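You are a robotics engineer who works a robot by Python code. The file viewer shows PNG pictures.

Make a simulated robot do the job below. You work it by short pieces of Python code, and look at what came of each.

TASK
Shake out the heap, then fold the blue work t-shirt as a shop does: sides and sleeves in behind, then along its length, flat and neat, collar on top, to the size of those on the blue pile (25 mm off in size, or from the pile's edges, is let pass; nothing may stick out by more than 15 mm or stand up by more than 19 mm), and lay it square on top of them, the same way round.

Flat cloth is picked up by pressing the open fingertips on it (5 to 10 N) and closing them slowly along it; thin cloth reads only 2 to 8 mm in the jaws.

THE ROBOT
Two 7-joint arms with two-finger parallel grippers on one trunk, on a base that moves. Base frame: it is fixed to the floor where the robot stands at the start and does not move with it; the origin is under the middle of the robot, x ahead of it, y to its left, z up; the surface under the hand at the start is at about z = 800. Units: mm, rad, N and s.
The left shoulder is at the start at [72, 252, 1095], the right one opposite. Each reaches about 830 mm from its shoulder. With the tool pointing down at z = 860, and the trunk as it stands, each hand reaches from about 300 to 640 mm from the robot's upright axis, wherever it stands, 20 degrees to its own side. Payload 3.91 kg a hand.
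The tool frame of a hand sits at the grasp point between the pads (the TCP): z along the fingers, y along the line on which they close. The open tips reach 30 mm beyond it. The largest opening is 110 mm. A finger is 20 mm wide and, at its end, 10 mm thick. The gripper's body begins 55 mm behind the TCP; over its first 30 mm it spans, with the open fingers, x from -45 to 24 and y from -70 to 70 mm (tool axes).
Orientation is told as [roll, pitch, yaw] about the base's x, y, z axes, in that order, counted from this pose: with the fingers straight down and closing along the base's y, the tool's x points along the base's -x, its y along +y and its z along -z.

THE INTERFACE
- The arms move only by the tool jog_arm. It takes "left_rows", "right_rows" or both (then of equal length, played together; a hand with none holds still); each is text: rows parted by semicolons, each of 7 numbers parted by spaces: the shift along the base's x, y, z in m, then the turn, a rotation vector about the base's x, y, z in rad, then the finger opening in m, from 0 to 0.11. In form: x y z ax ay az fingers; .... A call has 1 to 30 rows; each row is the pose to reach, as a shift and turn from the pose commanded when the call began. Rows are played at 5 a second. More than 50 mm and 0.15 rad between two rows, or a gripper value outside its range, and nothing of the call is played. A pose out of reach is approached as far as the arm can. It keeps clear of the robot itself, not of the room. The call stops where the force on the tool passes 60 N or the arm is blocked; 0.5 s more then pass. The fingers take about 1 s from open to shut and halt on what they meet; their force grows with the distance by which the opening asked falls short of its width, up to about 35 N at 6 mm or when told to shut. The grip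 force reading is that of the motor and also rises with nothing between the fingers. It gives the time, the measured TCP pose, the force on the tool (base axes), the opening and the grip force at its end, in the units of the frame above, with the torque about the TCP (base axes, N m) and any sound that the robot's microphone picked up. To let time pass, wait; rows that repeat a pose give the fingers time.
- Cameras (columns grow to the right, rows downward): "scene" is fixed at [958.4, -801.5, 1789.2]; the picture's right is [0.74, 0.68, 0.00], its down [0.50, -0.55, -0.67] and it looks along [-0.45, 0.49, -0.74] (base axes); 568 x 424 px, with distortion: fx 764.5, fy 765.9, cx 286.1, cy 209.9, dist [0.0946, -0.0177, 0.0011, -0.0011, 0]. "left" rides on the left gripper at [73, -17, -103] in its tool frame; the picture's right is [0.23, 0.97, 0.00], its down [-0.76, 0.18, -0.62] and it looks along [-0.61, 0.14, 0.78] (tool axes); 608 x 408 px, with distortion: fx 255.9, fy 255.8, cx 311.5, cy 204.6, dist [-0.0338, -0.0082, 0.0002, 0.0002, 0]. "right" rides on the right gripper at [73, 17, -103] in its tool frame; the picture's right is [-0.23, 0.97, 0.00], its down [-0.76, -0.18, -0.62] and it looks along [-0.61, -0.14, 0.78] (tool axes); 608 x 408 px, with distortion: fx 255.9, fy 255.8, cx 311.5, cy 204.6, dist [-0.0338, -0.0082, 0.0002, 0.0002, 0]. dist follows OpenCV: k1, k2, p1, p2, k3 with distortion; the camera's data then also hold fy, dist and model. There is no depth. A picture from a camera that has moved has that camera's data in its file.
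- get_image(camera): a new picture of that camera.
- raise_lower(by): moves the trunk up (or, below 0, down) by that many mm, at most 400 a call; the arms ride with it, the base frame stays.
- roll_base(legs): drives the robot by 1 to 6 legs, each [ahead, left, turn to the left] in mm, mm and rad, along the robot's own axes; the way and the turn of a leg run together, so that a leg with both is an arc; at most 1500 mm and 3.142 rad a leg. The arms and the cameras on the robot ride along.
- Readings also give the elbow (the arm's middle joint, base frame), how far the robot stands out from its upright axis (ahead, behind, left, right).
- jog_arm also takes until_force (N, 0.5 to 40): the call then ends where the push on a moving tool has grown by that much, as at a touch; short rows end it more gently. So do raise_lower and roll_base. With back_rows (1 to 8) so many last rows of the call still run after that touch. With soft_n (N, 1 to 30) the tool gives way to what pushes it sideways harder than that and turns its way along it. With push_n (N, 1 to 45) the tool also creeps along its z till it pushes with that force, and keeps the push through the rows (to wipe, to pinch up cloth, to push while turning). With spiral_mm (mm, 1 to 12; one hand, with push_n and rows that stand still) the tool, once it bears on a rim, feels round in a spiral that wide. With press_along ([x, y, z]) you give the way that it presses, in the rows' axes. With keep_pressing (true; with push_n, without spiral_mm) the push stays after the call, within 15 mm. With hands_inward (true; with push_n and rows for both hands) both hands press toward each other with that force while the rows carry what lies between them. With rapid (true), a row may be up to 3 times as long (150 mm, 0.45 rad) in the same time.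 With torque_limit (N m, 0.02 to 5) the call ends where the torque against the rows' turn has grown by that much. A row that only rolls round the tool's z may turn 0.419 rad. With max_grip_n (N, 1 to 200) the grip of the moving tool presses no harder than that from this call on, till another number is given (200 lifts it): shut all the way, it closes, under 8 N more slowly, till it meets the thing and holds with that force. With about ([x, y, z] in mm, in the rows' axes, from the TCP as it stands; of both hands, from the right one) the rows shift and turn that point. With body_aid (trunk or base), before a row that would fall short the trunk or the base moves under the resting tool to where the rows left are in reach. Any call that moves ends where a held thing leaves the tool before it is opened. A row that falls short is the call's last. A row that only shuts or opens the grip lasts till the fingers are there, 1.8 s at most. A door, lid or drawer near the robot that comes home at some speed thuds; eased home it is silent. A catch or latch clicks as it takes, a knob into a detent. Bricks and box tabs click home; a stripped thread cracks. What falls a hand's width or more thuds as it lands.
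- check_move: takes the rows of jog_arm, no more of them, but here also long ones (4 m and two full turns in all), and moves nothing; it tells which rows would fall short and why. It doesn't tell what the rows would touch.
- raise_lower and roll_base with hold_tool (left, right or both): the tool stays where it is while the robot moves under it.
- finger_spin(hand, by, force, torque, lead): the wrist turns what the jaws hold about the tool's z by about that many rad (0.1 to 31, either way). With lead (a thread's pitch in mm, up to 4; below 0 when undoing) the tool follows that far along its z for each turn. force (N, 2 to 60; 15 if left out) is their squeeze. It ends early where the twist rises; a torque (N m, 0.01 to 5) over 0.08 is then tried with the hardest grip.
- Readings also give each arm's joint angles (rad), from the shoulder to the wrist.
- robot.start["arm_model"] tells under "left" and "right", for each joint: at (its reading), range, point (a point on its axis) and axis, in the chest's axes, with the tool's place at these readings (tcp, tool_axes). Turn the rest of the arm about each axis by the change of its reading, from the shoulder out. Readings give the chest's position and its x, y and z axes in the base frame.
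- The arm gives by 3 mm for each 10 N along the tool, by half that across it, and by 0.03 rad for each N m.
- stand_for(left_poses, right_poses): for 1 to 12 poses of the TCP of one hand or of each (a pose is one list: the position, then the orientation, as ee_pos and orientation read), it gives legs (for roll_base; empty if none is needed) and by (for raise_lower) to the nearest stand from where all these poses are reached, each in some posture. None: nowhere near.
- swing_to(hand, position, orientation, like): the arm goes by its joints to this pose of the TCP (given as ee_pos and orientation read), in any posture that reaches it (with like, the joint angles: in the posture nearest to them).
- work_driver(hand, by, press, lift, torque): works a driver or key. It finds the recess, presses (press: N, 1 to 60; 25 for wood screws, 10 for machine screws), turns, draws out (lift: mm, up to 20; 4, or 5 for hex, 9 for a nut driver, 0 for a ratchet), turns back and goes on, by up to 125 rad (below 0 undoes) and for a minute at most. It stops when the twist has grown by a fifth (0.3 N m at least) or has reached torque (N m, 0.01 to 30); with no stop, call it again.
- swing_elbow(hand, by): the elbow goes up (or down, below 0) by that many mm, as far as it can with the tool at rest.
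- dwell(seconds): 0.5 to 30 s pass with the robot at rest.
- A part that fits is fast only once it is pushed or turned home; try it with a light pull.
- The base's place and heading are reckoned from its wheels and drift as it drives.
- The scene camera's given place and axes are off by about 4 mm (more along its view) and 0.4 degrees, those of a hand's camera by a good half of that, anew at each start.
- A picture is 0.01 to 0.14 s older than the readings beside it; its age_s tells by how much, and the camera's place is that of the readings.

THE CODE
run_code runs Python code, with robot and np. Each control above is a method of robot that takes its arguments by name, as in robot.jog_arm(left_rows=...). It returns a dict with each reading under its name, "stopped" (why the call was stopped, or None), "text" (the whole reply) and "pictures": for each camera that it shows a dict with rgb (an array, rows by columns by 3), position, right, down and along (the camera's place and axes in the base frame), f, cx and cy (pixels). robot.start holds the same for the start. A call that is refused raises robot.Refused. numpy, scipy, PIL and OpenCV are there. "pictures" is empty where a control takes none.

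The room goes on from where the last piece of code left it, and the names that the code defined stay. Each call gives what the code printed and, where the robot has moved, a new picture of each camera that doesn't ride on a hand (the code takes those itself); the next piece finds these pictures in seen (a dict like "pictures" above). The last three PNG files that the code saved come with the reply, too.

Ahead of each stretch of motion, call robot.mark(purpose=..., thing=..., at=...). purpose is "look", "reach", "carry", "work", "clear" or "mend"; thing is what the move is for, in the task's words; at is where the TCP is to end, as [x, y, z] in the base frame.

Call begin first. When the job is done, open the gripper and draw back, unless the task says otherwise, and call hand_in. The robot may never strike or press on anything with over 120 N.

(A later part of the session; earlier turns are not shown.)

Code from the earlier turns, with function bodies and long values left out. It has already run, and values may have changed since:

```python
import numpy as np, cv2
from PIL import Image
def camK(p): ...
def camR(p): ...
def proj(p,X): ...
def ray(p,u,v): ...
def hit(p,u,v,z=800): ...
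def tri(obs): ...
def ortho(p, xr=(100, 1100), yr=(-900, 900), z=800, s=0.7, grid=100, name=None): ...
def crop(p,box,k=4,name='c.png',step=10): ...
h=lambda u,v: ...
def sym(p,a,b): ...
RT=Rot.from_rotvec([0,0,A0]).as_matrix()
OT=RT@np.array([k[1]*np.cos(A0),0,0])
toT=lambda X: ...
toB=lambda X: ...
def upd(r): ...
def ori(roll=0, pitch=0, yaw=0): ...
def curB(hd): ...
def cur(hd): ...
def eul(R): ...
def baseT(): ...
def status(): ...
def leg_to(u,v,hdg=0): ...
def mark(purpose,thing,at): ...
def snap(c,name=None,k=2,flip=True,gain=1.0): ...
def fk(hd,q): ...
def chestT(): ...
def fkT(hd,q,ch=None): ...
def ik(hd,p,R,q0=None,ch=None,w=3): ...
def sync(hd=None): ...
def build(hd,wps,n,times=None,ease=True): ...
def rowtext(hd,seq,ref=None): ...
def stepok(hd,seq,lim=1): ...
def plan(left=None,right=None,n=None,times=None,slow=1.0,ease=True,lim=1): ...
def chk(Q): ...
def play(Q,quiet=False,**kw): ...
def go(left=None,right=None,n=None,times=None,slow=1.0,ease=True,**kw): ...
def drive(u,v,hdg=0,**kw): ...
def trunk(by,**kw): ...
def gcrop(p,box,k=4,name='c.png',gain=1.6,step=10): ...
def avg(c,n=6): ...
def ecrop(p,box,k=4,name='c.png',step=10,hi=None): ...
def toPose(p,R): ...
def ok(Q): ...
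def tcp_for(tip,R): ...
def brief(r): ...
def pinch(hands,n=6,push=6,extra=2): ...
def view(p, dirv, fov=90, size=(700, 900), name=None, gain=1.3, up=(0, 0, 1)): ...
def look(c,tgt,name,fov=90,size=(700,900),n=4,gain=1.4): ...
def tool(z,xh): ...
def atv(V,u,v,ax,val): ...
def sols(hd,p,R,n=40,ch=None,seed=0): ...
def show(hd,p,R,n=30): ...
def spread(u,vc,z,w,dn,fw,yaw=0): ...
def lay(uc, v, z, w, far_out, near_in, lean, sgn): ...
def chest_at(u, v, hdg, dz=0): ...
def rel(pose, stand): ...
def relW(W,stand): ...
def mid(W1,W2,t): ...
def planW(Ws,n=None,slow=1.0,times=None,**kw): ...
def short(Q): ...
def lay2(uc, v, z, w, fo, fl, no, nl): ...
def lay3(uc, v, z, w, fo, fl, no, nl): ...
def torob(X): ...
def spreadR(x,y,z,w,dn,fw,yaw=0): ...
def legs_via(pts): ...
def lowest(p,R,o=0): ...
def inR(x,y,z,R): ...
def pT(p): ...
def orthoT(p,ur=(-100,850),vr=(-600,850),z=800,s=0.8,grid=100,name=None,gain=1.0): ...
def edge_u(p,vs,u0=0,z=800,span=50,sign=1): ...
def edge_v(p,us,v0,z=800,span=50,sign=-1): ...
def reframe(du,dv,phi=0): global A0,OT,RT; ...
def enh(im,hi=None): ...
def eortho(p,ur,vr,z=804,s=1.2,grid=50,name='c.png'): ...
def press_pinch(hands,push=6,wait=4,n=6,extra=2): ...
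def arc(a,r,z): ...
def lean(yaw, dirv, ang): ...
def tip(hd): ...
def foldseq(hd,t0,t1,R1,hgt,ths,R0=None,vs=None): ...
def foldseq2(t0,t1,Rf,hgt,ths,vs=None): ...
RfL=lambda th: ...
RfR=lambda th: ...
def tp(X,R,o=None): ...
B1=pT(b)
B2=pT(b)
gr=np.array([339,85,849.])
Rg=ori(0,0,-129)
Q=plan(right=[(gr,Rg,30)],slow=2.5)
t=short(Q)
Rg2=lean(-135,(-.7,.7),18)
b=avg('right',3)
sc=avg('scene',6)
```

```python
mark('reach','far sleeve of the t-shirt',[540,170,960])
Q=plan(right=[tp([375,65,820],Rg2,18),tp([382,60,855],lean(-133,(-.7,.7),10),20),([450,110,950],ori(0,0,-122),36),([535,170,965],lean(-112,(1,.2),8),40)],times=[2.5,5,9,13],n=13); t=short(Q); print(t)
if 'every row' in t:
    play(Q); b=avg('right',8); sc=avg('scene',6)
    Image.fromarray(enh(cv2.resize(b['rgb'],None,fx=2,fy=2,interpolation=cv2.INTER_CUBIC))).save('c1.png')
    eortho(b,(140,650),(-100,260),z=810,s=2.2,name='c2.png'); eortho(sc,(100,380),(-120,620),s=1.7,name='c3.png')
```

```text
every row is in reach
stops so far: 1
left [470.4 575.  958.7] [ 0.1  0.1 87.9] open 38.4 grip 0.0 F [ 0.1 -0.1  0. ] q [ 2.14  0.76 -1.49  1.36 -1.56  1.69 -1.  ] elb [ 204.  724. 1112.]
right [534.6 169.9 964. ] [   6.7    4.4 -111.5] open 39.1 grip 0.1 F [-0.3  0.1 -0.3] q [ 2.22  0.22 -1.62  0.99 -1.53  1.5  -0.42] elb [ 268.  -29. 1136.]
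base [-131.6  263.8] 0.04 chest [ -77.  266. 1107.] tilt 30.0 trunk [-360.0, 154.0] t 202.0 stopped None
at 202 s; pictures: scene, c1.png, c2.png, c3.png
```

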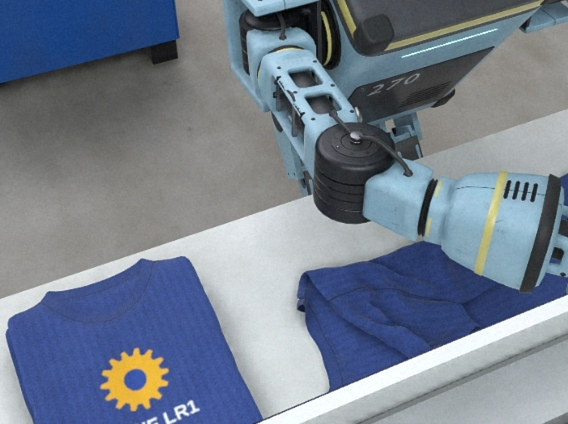

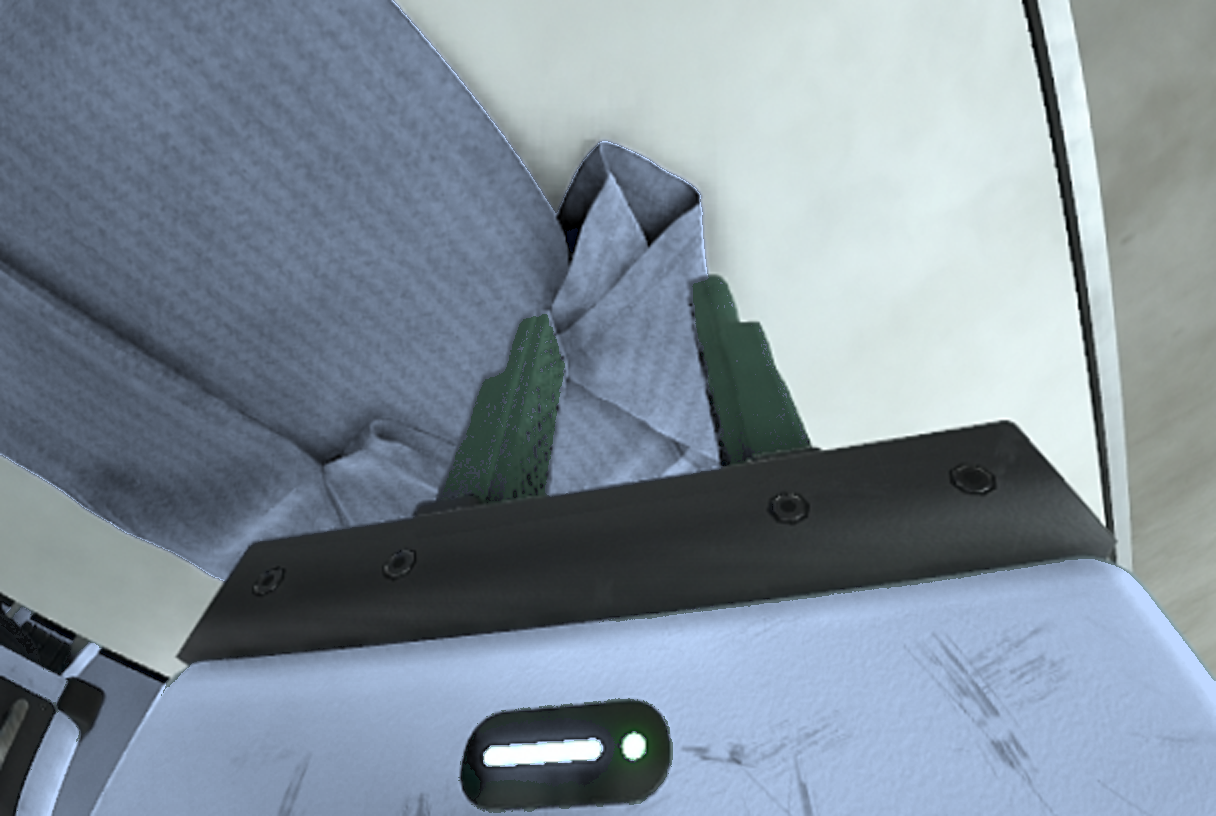

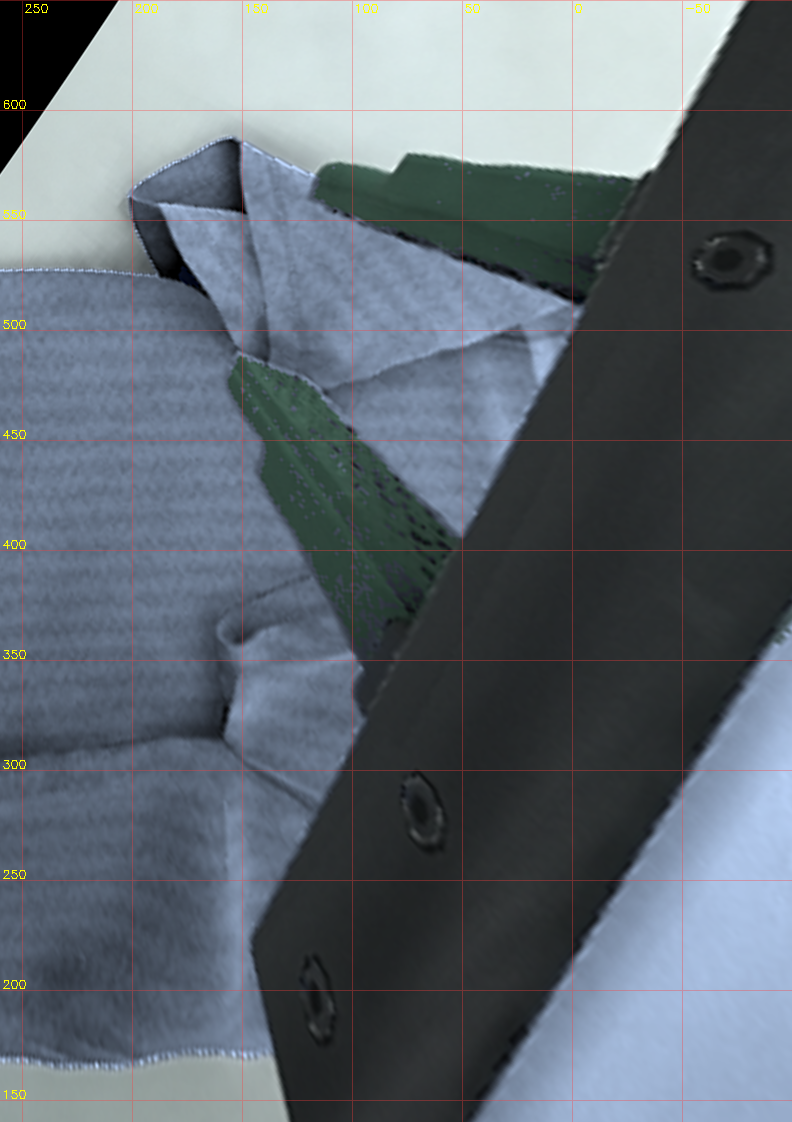

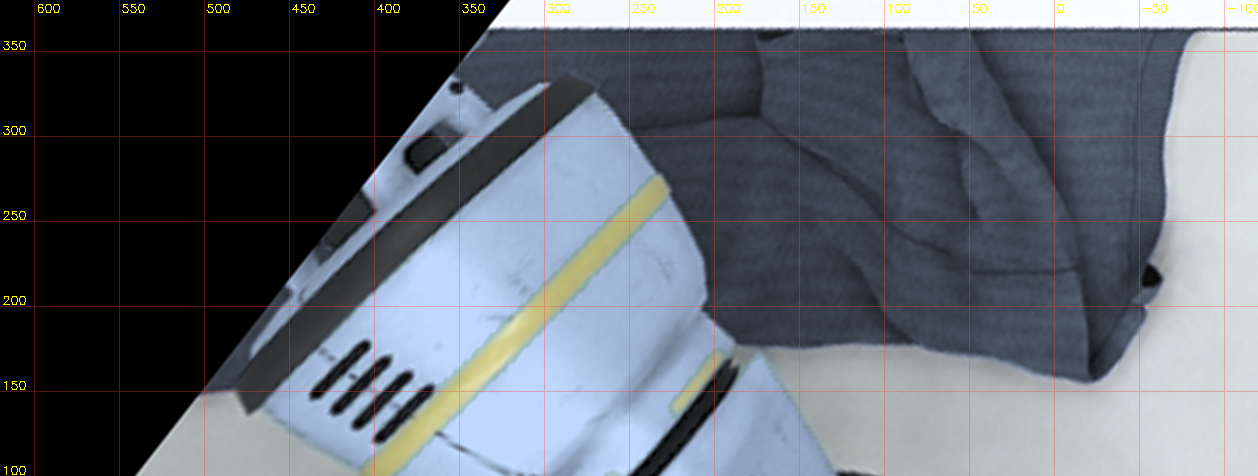

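```python
FAR1=dict(b,T=(RT,OT))
RlC=lean(0,(0,-1),22); RrT=lean(-157,(-.39,.92),12)
Q=plan(right=[tp([375,20,930],RrT,36)],left=[tp([340,240,930],RlC,36)],slow=1.15); t=short(Q); print(t)
Q2=plan(right=[tp([375,20,930],RrT,36),tp([380,50,808],RrT,36)],left=[tp([340,240,930],RlC,36),tp([350,165,808],RlC,36)],times=[3,4],n=20); print(short(Q2))
if 'every row' in t:
    mark('mend','near sleeve of the t-shirt',Q['right'][-1][0]); play(Q); b=avg('right',8); a=avg('left',8)
    eortho(b,(140,450),(-100,260),z=812,s=3,name='c1.png'); eortho(a,(140,450),(-100,260),z=812,s=3,name='c2.png')
```

```text
every row is in reach
every row is in reach
stops so far: 1
left [340.5 251.1 956.3] [-21.8  -0.2  -0.1] open 35.2 grip 0.2 F [0.3 0.1 0.1] q [ 2.03  0.39 -1.39  1.8  -1.53  1.36 -1.74] elb [ 260.  616. 1082.]
right [376.8  14.2 958. ] [ -11.9    0.  -156.7] open 36.1 grip 0.1 F [ 0.4 -0.4  0.3] q [ 2.22  0.91 -1.6   1.75 -1.3   1.54  0.44] elb [ 166. -230. 1124.]
base [-131.6  263.8] 0.04 chest [ -77.  266. 1107.] tilt 30.0 trunk [-360.0, 154.0] t 205.3 stopped None
at 205 s; pictures: scene, c1.png, c2.png
```

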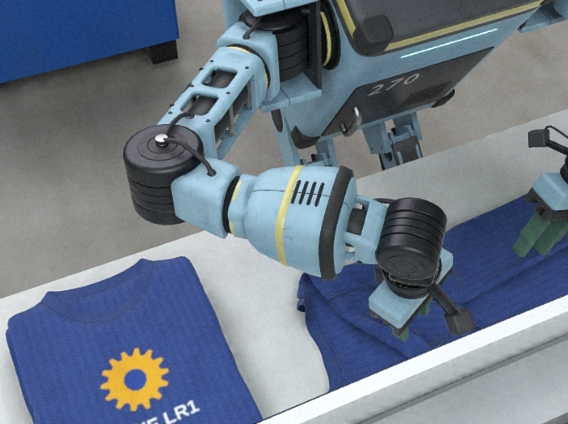

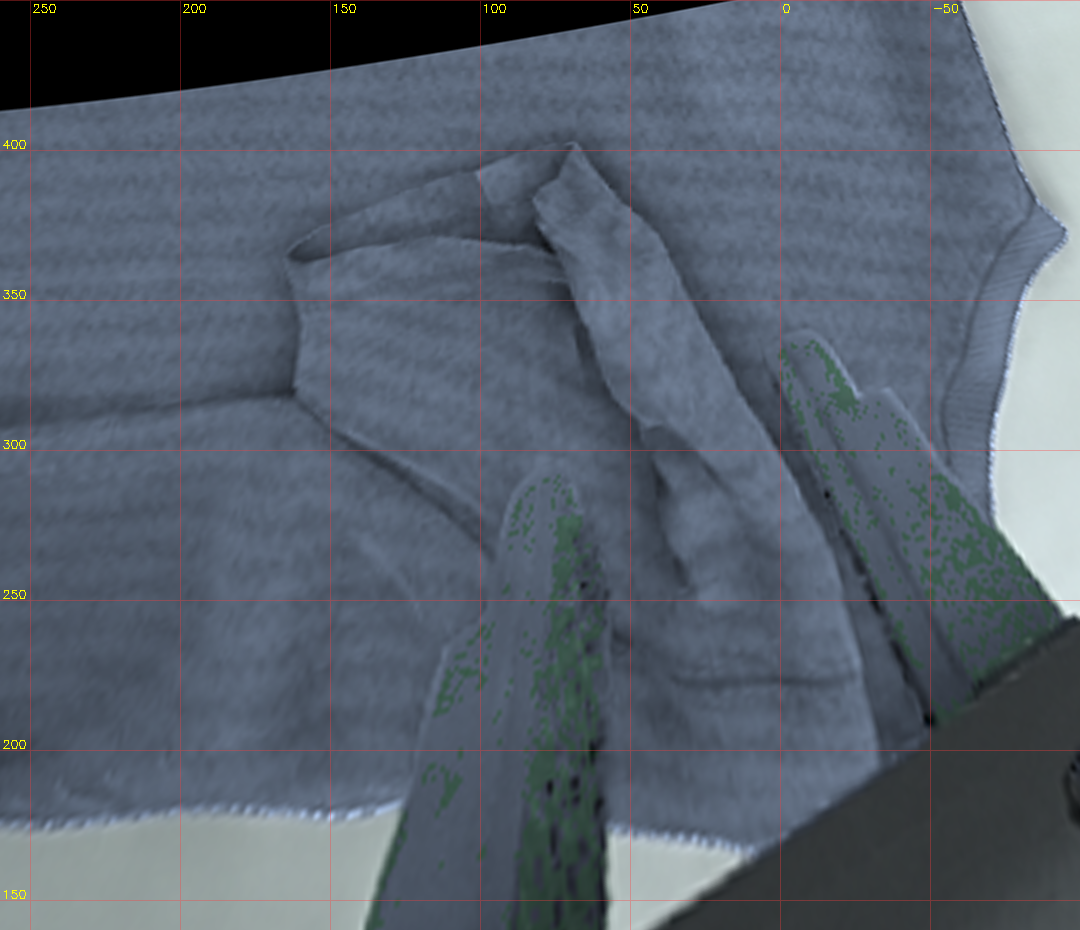

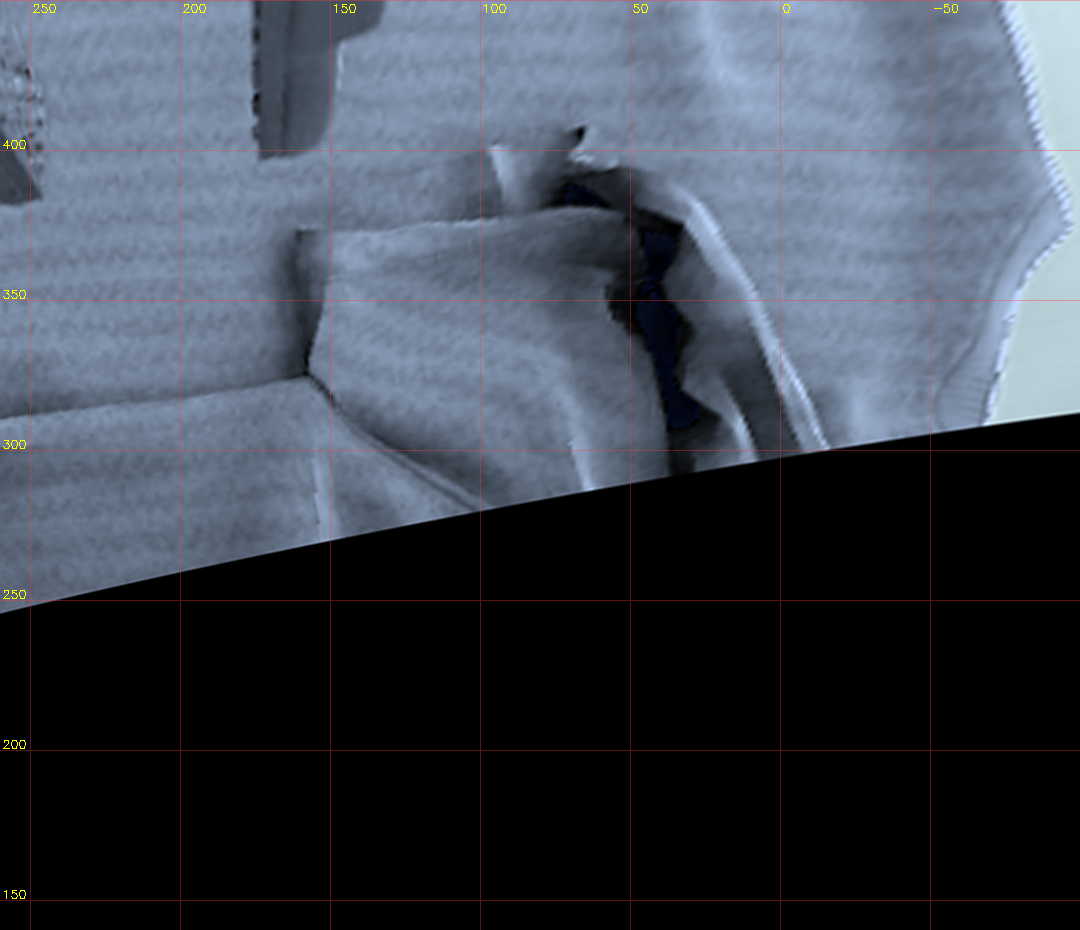

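```python
Rv=ori(0,0,-157); yin=np.array([-.39,.92,0])
RrT=lean(-157,(-.39,.92),38)
print(short(plan(right=[tp([372,62,815],Rv,30),tp([374,62,825],RrT,0)],left=[(None,),tp([356,150,806],ori(0,0,0),32)],times=[1,2],n=14)))
print(short(plan(right=[tp([372,62,815],Rv,30),tp([374,62,825],RrT,0)],left=[(None,),tp([356,150,806],lean(0,(.6,-.2),14),32)],times=[1,2],n=14)))
mark('mend','near sleeve of the t-shirt',[372,62,845])
go(right=[tp([372,63,850],Rv,30),tp([372,63,813],Rv,30)],n=7,quiet=True)
X=np.array([372,63,813.])
play({'right':[tp(X+yin*s*6,Rv,30*(1-s)) for s in(.25,.5,.75,1,1,1)]})
b=avg('right',3); ecrop(b,(100,0,470,260),3,'c1.png'); a=avg('left',3); ecrop(a,(40,0,380,230),3,'c2.png')
```

```text
every row is in reach
every row is in reach
stops so far: 1
stops so far: 1
left [340.4 251.4 956.4] [-21.8  -0.1  -0.4] open 35.2 grip 0.0 F [ 0.2 -0.  -0.2] q [ 2.03  0.39 -1.38  1.79 -1.53  1.37 -1.75] elb [ 260.  616. 1081.]
right [369.6  68.1 842.2] [   0.1    0.2 -156.8] open 5.5 grip 16.9 F [0.1 0.4 0.9] q [ 2.09  0.73 -1.76  1.84 -1.62  1.39  0.7 ] elb [ 206. -188. 1090.]
base [-131.6  263.8] 0.04 chest [ -77.  266. 1106.] tilt 30.1 trunk [-360.0, 154.0] t 208.2 stopped None
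at 208 s; pictures: scene, c1.png, c2.png
```

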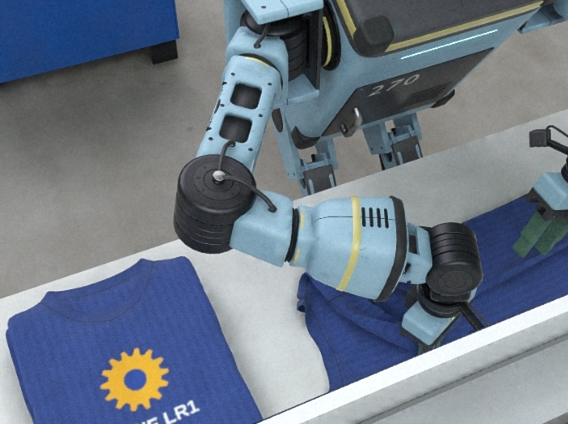

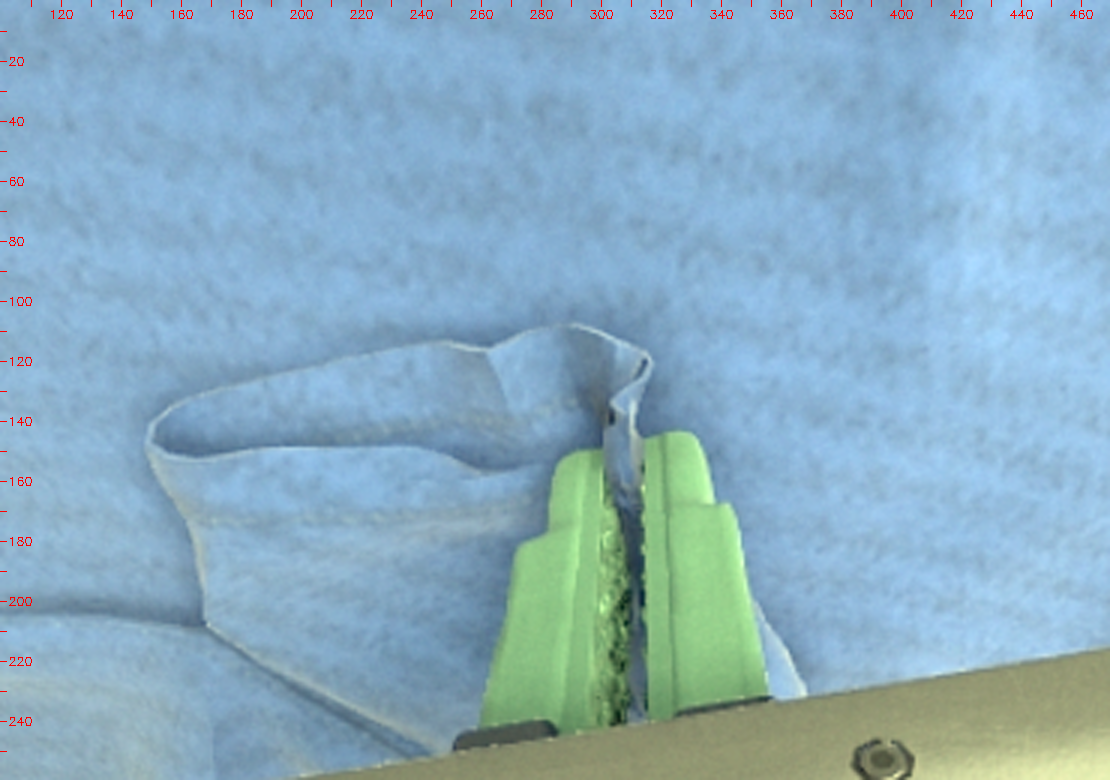

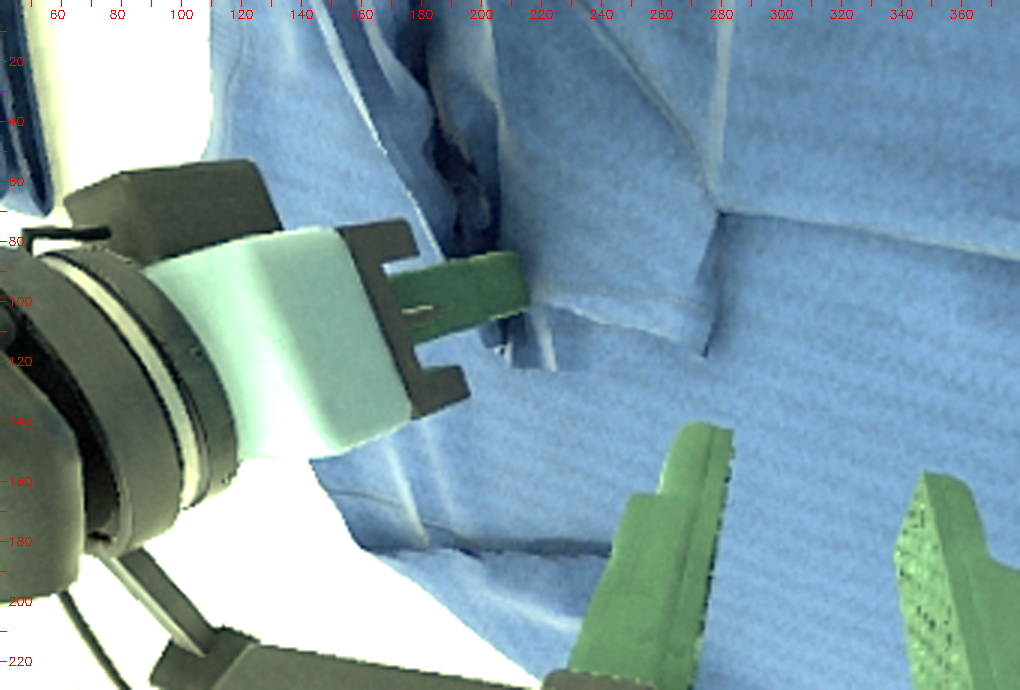

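```python
aT=pT(a); Cc=hit(aT,275,117,812); Aa=hit(aT,279,70,810); print(Cc,Aa, hit(pT(b),150,147,812),hit(pT(b),168,207,810))
gl=np.array([Cc[0]-17,Cc[1]-6,812.]); Rv0=ori(0,0,0)
Q=plan(right=[tp([372,66,822],lean(-157,(-.39,.92),30)),tp([372,66,822],RrT),(None,)],left=[tp([345,205,890],lean(0,(0,-1),10),32),tp(gl+[0,3,35],Rv0,32),tp(gl,Rv0,32)],times=[4,7,10],n=10); t=short(Q); print(t,lowest(*tp([372,66,822],RrT)[:2]))
if 'every row' in t:
    mark('mend','near sleeve of the t-shirt',gl+[0,0,30]); play(Q)
    a=avg('left',3); ecrop(a,(100,0,470,260),3,'c2.png')
```

```text
[371.19755787 157.98693743 812.        ] [325.21681705 154.13745522 810.        ] [364.16930837 160.52958679 812.        ] [318.29246885 158.66328673 810.        ]
every row is in reach (np.float64(815.8), np.float64(845.9))
stops so far: 1
left [354.9 152.  841.1] [ 0.4  0.2 -0.4] open 32.2 grip 0.1 F [0.1 0.2 0.1] q [ 1.99 -0.13 -1.64  1.23 -1.65  1.49 -1.78] elb [ 265.  445. 1060.]
right [378.4  48.5 844.2] [ -37.7    0.3 -156.8] open 4.6 grip 34.5 F [ 0.3 -1.2  0.5] q [ 1.88  0.88 -1.56  1.55 -1.04  1.28  0.12] elb [ 169. -224. 1046.]
base [-131.6  263.8] 0.04 chest [ -77.  266. 1106.] tilt 30.1 trunk [-360.0, 154.0] t 210.8 stopped None
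at 211 s; pictures: scene, c2.png
```

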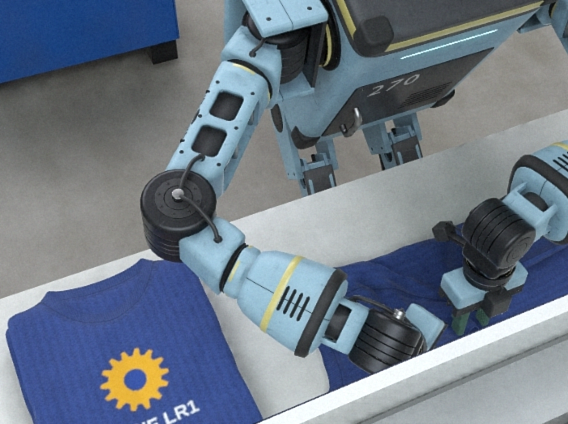

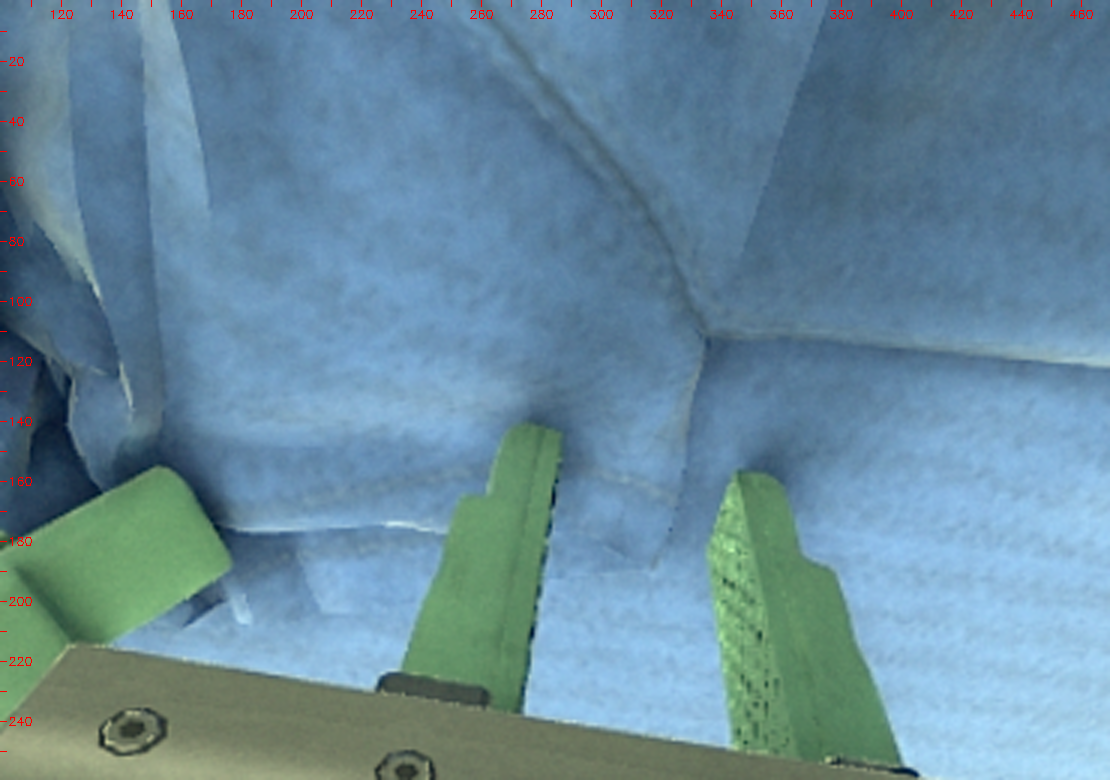

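```python
press_pinch(['left'],push=3,wait=2,n=4,extra=1)
a=avg('left',3); ecrop(a,(100,0,470,260),3,'c2.png')
```

```text
stops so far: 1
left [354.9 151.3 838.2] [ 0.   0.4 -0.4] open 2.5 grip 22.5 F [ 0.2 -1.8  3. ] q [ 1.98 -0.13 -1.64  1.23 -1.65  1.48 -1.78] elb [ 265.  445. 1057.]
right [378.8  48.9 844. ] [ -37.8    0.3 -156.8] open 4.6 grip 35.3 F [0.  0.  0.3] q [ 1.88  0.88 -1.56  1.55 -1.04  1.28  0.11] elb [ 169. -224. 1046.]
base [-131.6  263.8] 0.04 chest [ -77.  266. 1106.] tilt 30.1 trunk [-360.0, 154.0] t 218.1 stopped None
at 218 s; pictures: scene, c2.png
```

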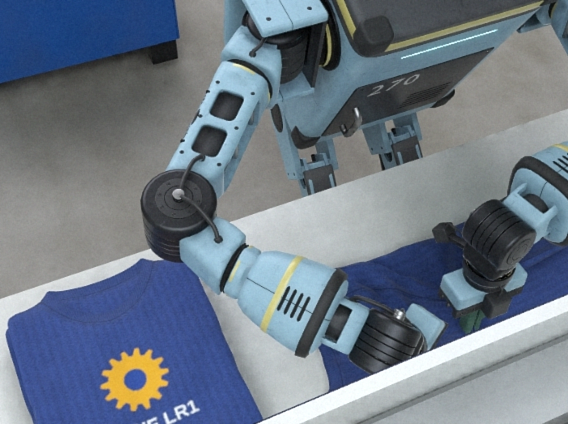

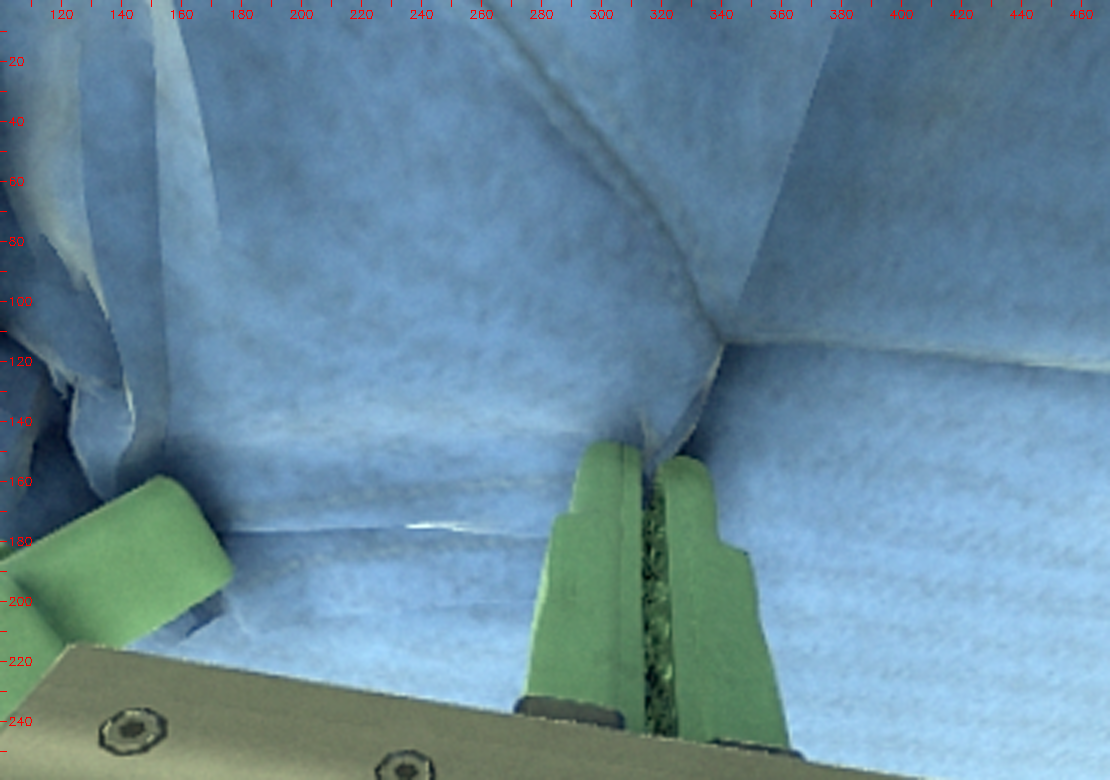

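```python
def polar(u0,r,deg,v,z0=808): return [u0+r*np.cos(np.radians(deg)),v,z0+r*np.sin(np.radians(deg))]
RlA=lean(10,(0,-1),10); RlB=lean(25,(.4,-.9),22); RrB=lean(-149,(-.5,.87),45)
Lw=[tp(polar(172,178,18,160),RlA),tp(polar(168,158,50,175),lean(18,(.2,-1),18)),tp(polar(167,146,72,183),RlB),tp(polar(167,147,45,184),RlB),tp(polar(167,149,14,184),RlB)]
Rw=[tp(polar(165,205,18,74),RrT),tp(polar(162,196,50,90),lean(-152,(-.45,.9),40)),tp(polar(160,190,72,98),RrB),tp(polar(160,192,45,100),RrB),tp(polar(160,194,14,101),RrB)]
Q=plan(left=Lw,right=Rw,times=[3,7,10,13,17],n=19); t=short(Q); print(t,[round(np.linalg.norm(a_[0]+30*a_[1][:,2]-b_[0]-30*b_[1][:,2])) for a_,b_ in zip(Q['left'],Q['right'])])
if 'every row' in t:
    mark('mend','near sleeve of the t-shirt',Q['right'][-1][0]); play(Q)
    a=avg('left',3); b=avg('right',3); sc=avg('scene',4)
    Image.fromarray(enh(cv2.resize(a['rgb'],None,fx=2,fy=2,interpolation=cv2.INTER_CUBIC))).save('c1.png'); Image.fromarray(enh(cv2.resize(b['rgb'],None,fx=2,fy=2,interpolation=cv2.INTER_CUBIC))).save('c2.png'); eortho(sc,(100,380),(-120,620),z=812,s=1.7,name='c3.png')
```

```text
every row is in reach [88, 88, 88, 88, 89, 89, 90, 92, 93, 95, 95, 94, 94, 93, 93, 92, 92, 92, 91]
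stops so far: 1
left [306.7 194.3 871.1] [-21.8   0.3  25.1] open 2.5 grip 22.7 F [ 1.  -2.   0.3] q [ 1.95  0.24 -1.57  1.87 -1.9   1.25 -1.04] elb [ 268.  567. 1048.]
right [358.4  83.  874.2] [ -44.9    1.  -149.2] open 4.6 grip 34.9 F [-0.2  0.1  0.6] q [ 1.87  0.84 -1.5   1.57 -0.94  1.36  0.05] elb [ 177. -214. 1043.]
base [-131.6  263.8] 0.04 chest [ -77.  266. 1106.] tilt 30.0 trunk [-360.0, 154.0] t 222.5 stopped None
at 222 s; pictures: scene, c1.png, c2.png, c3.png
```

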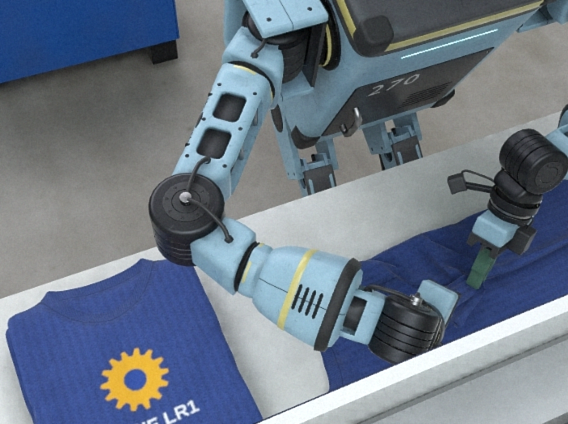

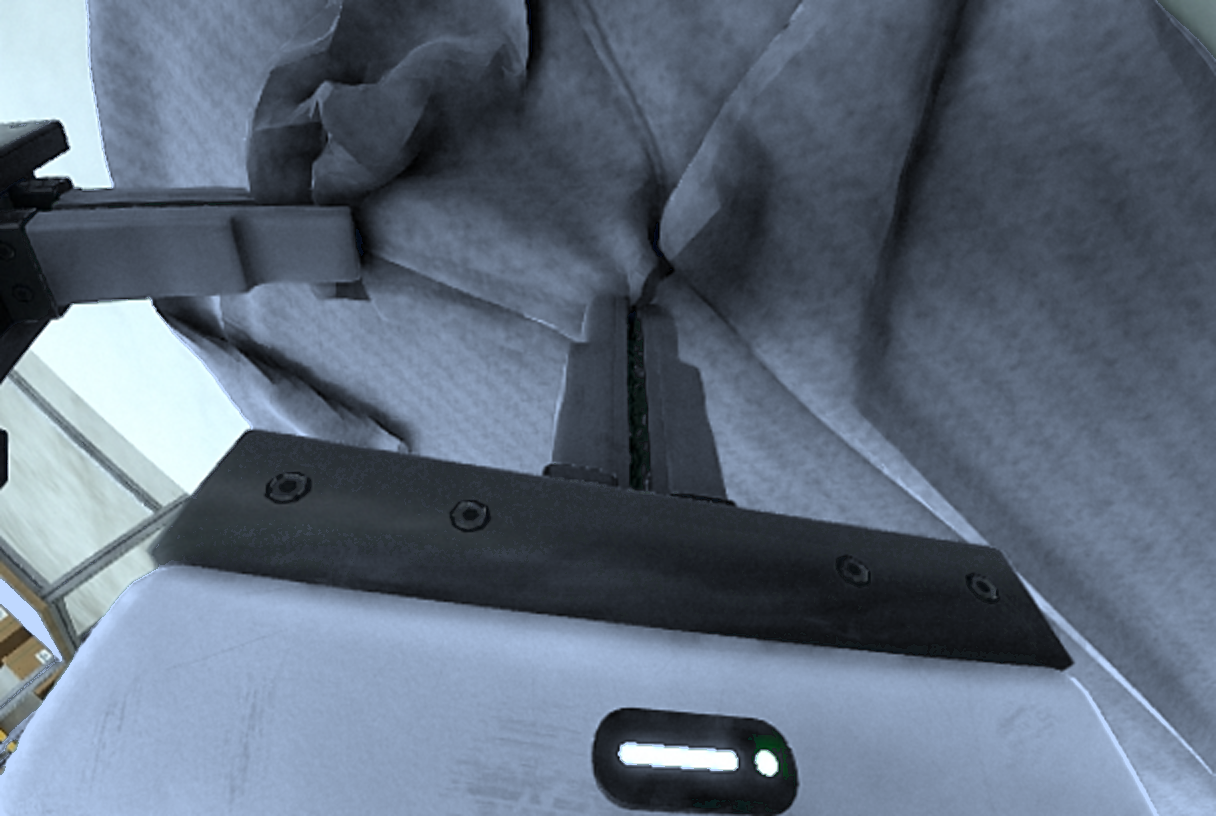

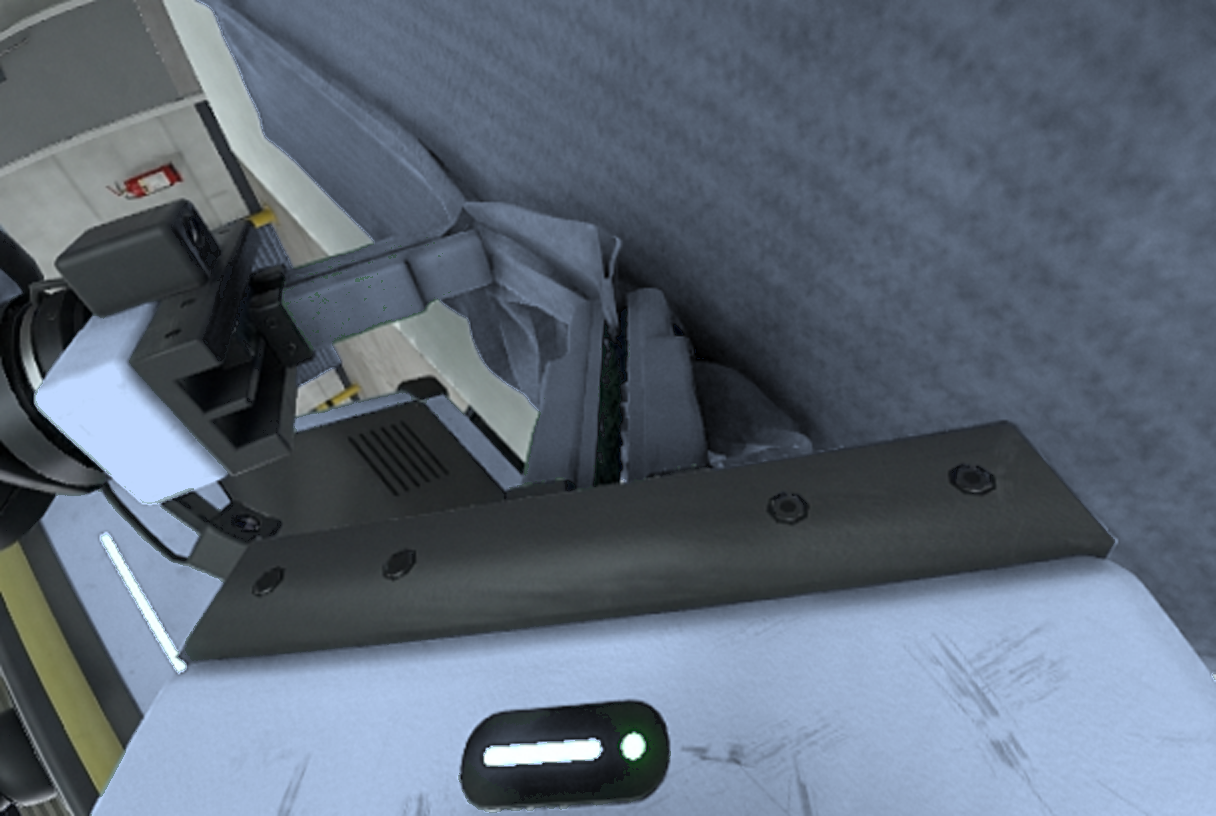

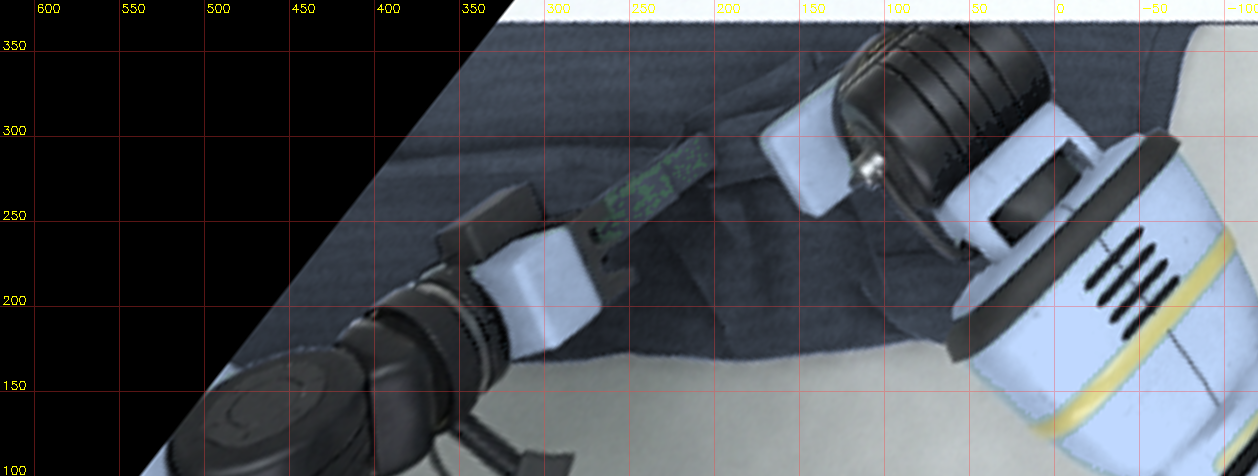

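```python
aT=pT(a); bT=pT(b)
print(tip('left'),tip('right'))
print('armpit',[hit(aT,335,135,z).round() for z in(815,825,835)])
print('fold edge R',[hit(bT,*h(*q),812).round() for q in[(228,30),(262,135),(372,243),(470,345),(520,395)]])
print('fold edge L',[hit(aT,*h(*q),812).round() for q in[(1160,8),(1212,72)]])
ecrop(sc,(400,190,568,340),6,'c3.png'); eortho(a,(140,450),(-50,420),z=815,s=2.4,name='c2.png')
```

```text
[311.57406322 184.         844.04636244] [348.2373709  101.         854.93284775]
armpit [array([302., 183., 815.]), array([297., 183., 825.]), array([293., 183., 835.])]
fold edge R [array([245., 543., 812.]), array([144., 568., 812.]), array([152., 380., 812.]), array([148., 254., 812.]), array([148., 197., 812.])]
fold edge L [array([179., 219., 812.]), array([178., 238., 812.])]
at 222 s; pictures: c3.png, c2.png
```

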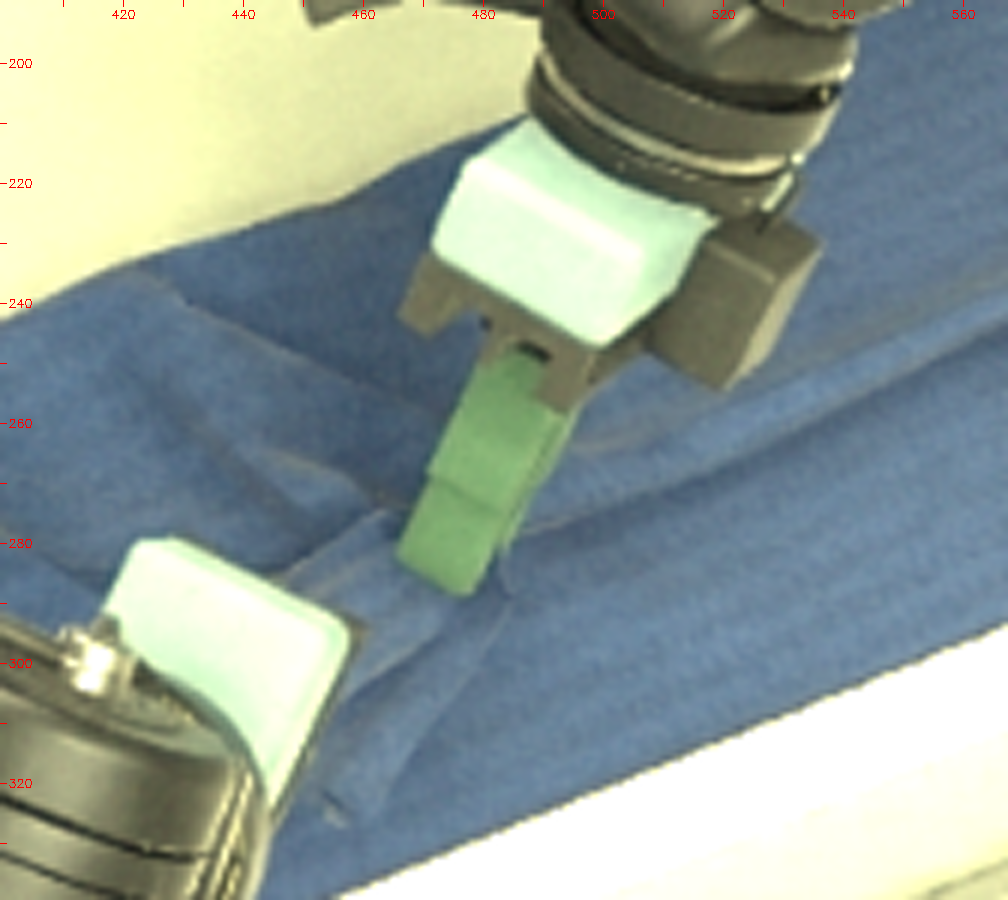

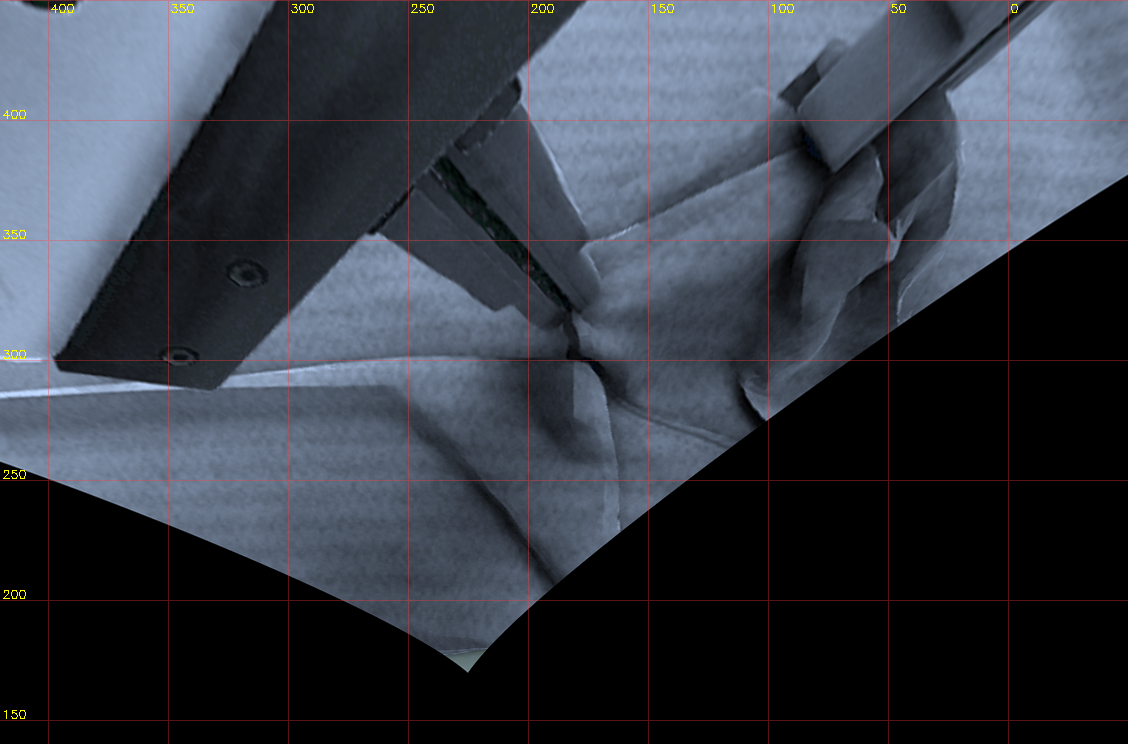

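```python
RlB=lean(5,(.1,-1),22); RrB=lean(-159,(-.36,.93),52)
Q=plan(left=[tp([328,166,850],lean(12,(.2,-1),22)),tp([335,160,822],RlB)],right=[tp([360,79,858],lean(-155,(-.42,.9),48)),tp([366,72,826],RrB)],times=[1,2],n=8); t=short(Q); print(t,lowest(*Q['right'][-1][:2],20))
if 'every row' in t:
    mark('mend','near sleeve of the t-shirt',Q['right'][-1][0]); play(Q)
    a=avg('left',3); b=avg('right',3); sc=avg('scene',4)
    Image.fromarray(enh(cv2.resize(a['rgb'],None,fx=2,fy=2,interpolation=cv2.INTER_CUBIC))).save('c1.png'); Image.fromarray(enh(cv2.resize(b['rgb'],None,fx=2,fy=2,interpolation=cv2.INTER_CUBIC))).save('c2.png'); eortho(sc,(100,380),(-120,620),z=812,s=1.7,name='c3.png')
```

```text
every row is in reach (np.float64(810.2), np.float64(823.1))
stops so far: 1
left [333.9 171.2 848.7] [-22.1  -0.5   5.4] open 2.5 grip 22.8 F [ 1.2 -2.  -0.4] q [ 1.91  0.18 -1.57  1.65 -1.77  1.17 -1.57] elb [ 269.  545. 1034.]
right [374.3  50.5 842.5] [ -51.7    0.2 -159. ] open 4.6 grip 35.1 F [-0.   0.3  0.7] q [ 1.78  0.9  -1.5   1.46 -0.82  1.28 -0.03] elb [ 159. -227. 1026.]
base [-131.6  263.8] 0.04 chest [ -77.  266. 1106.] tilt 30.0 trunk [-360.0, 154.0] t 224.5 stopped None
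at 224 s; pictures: scene, c1.png, c2.png, c3.png
```

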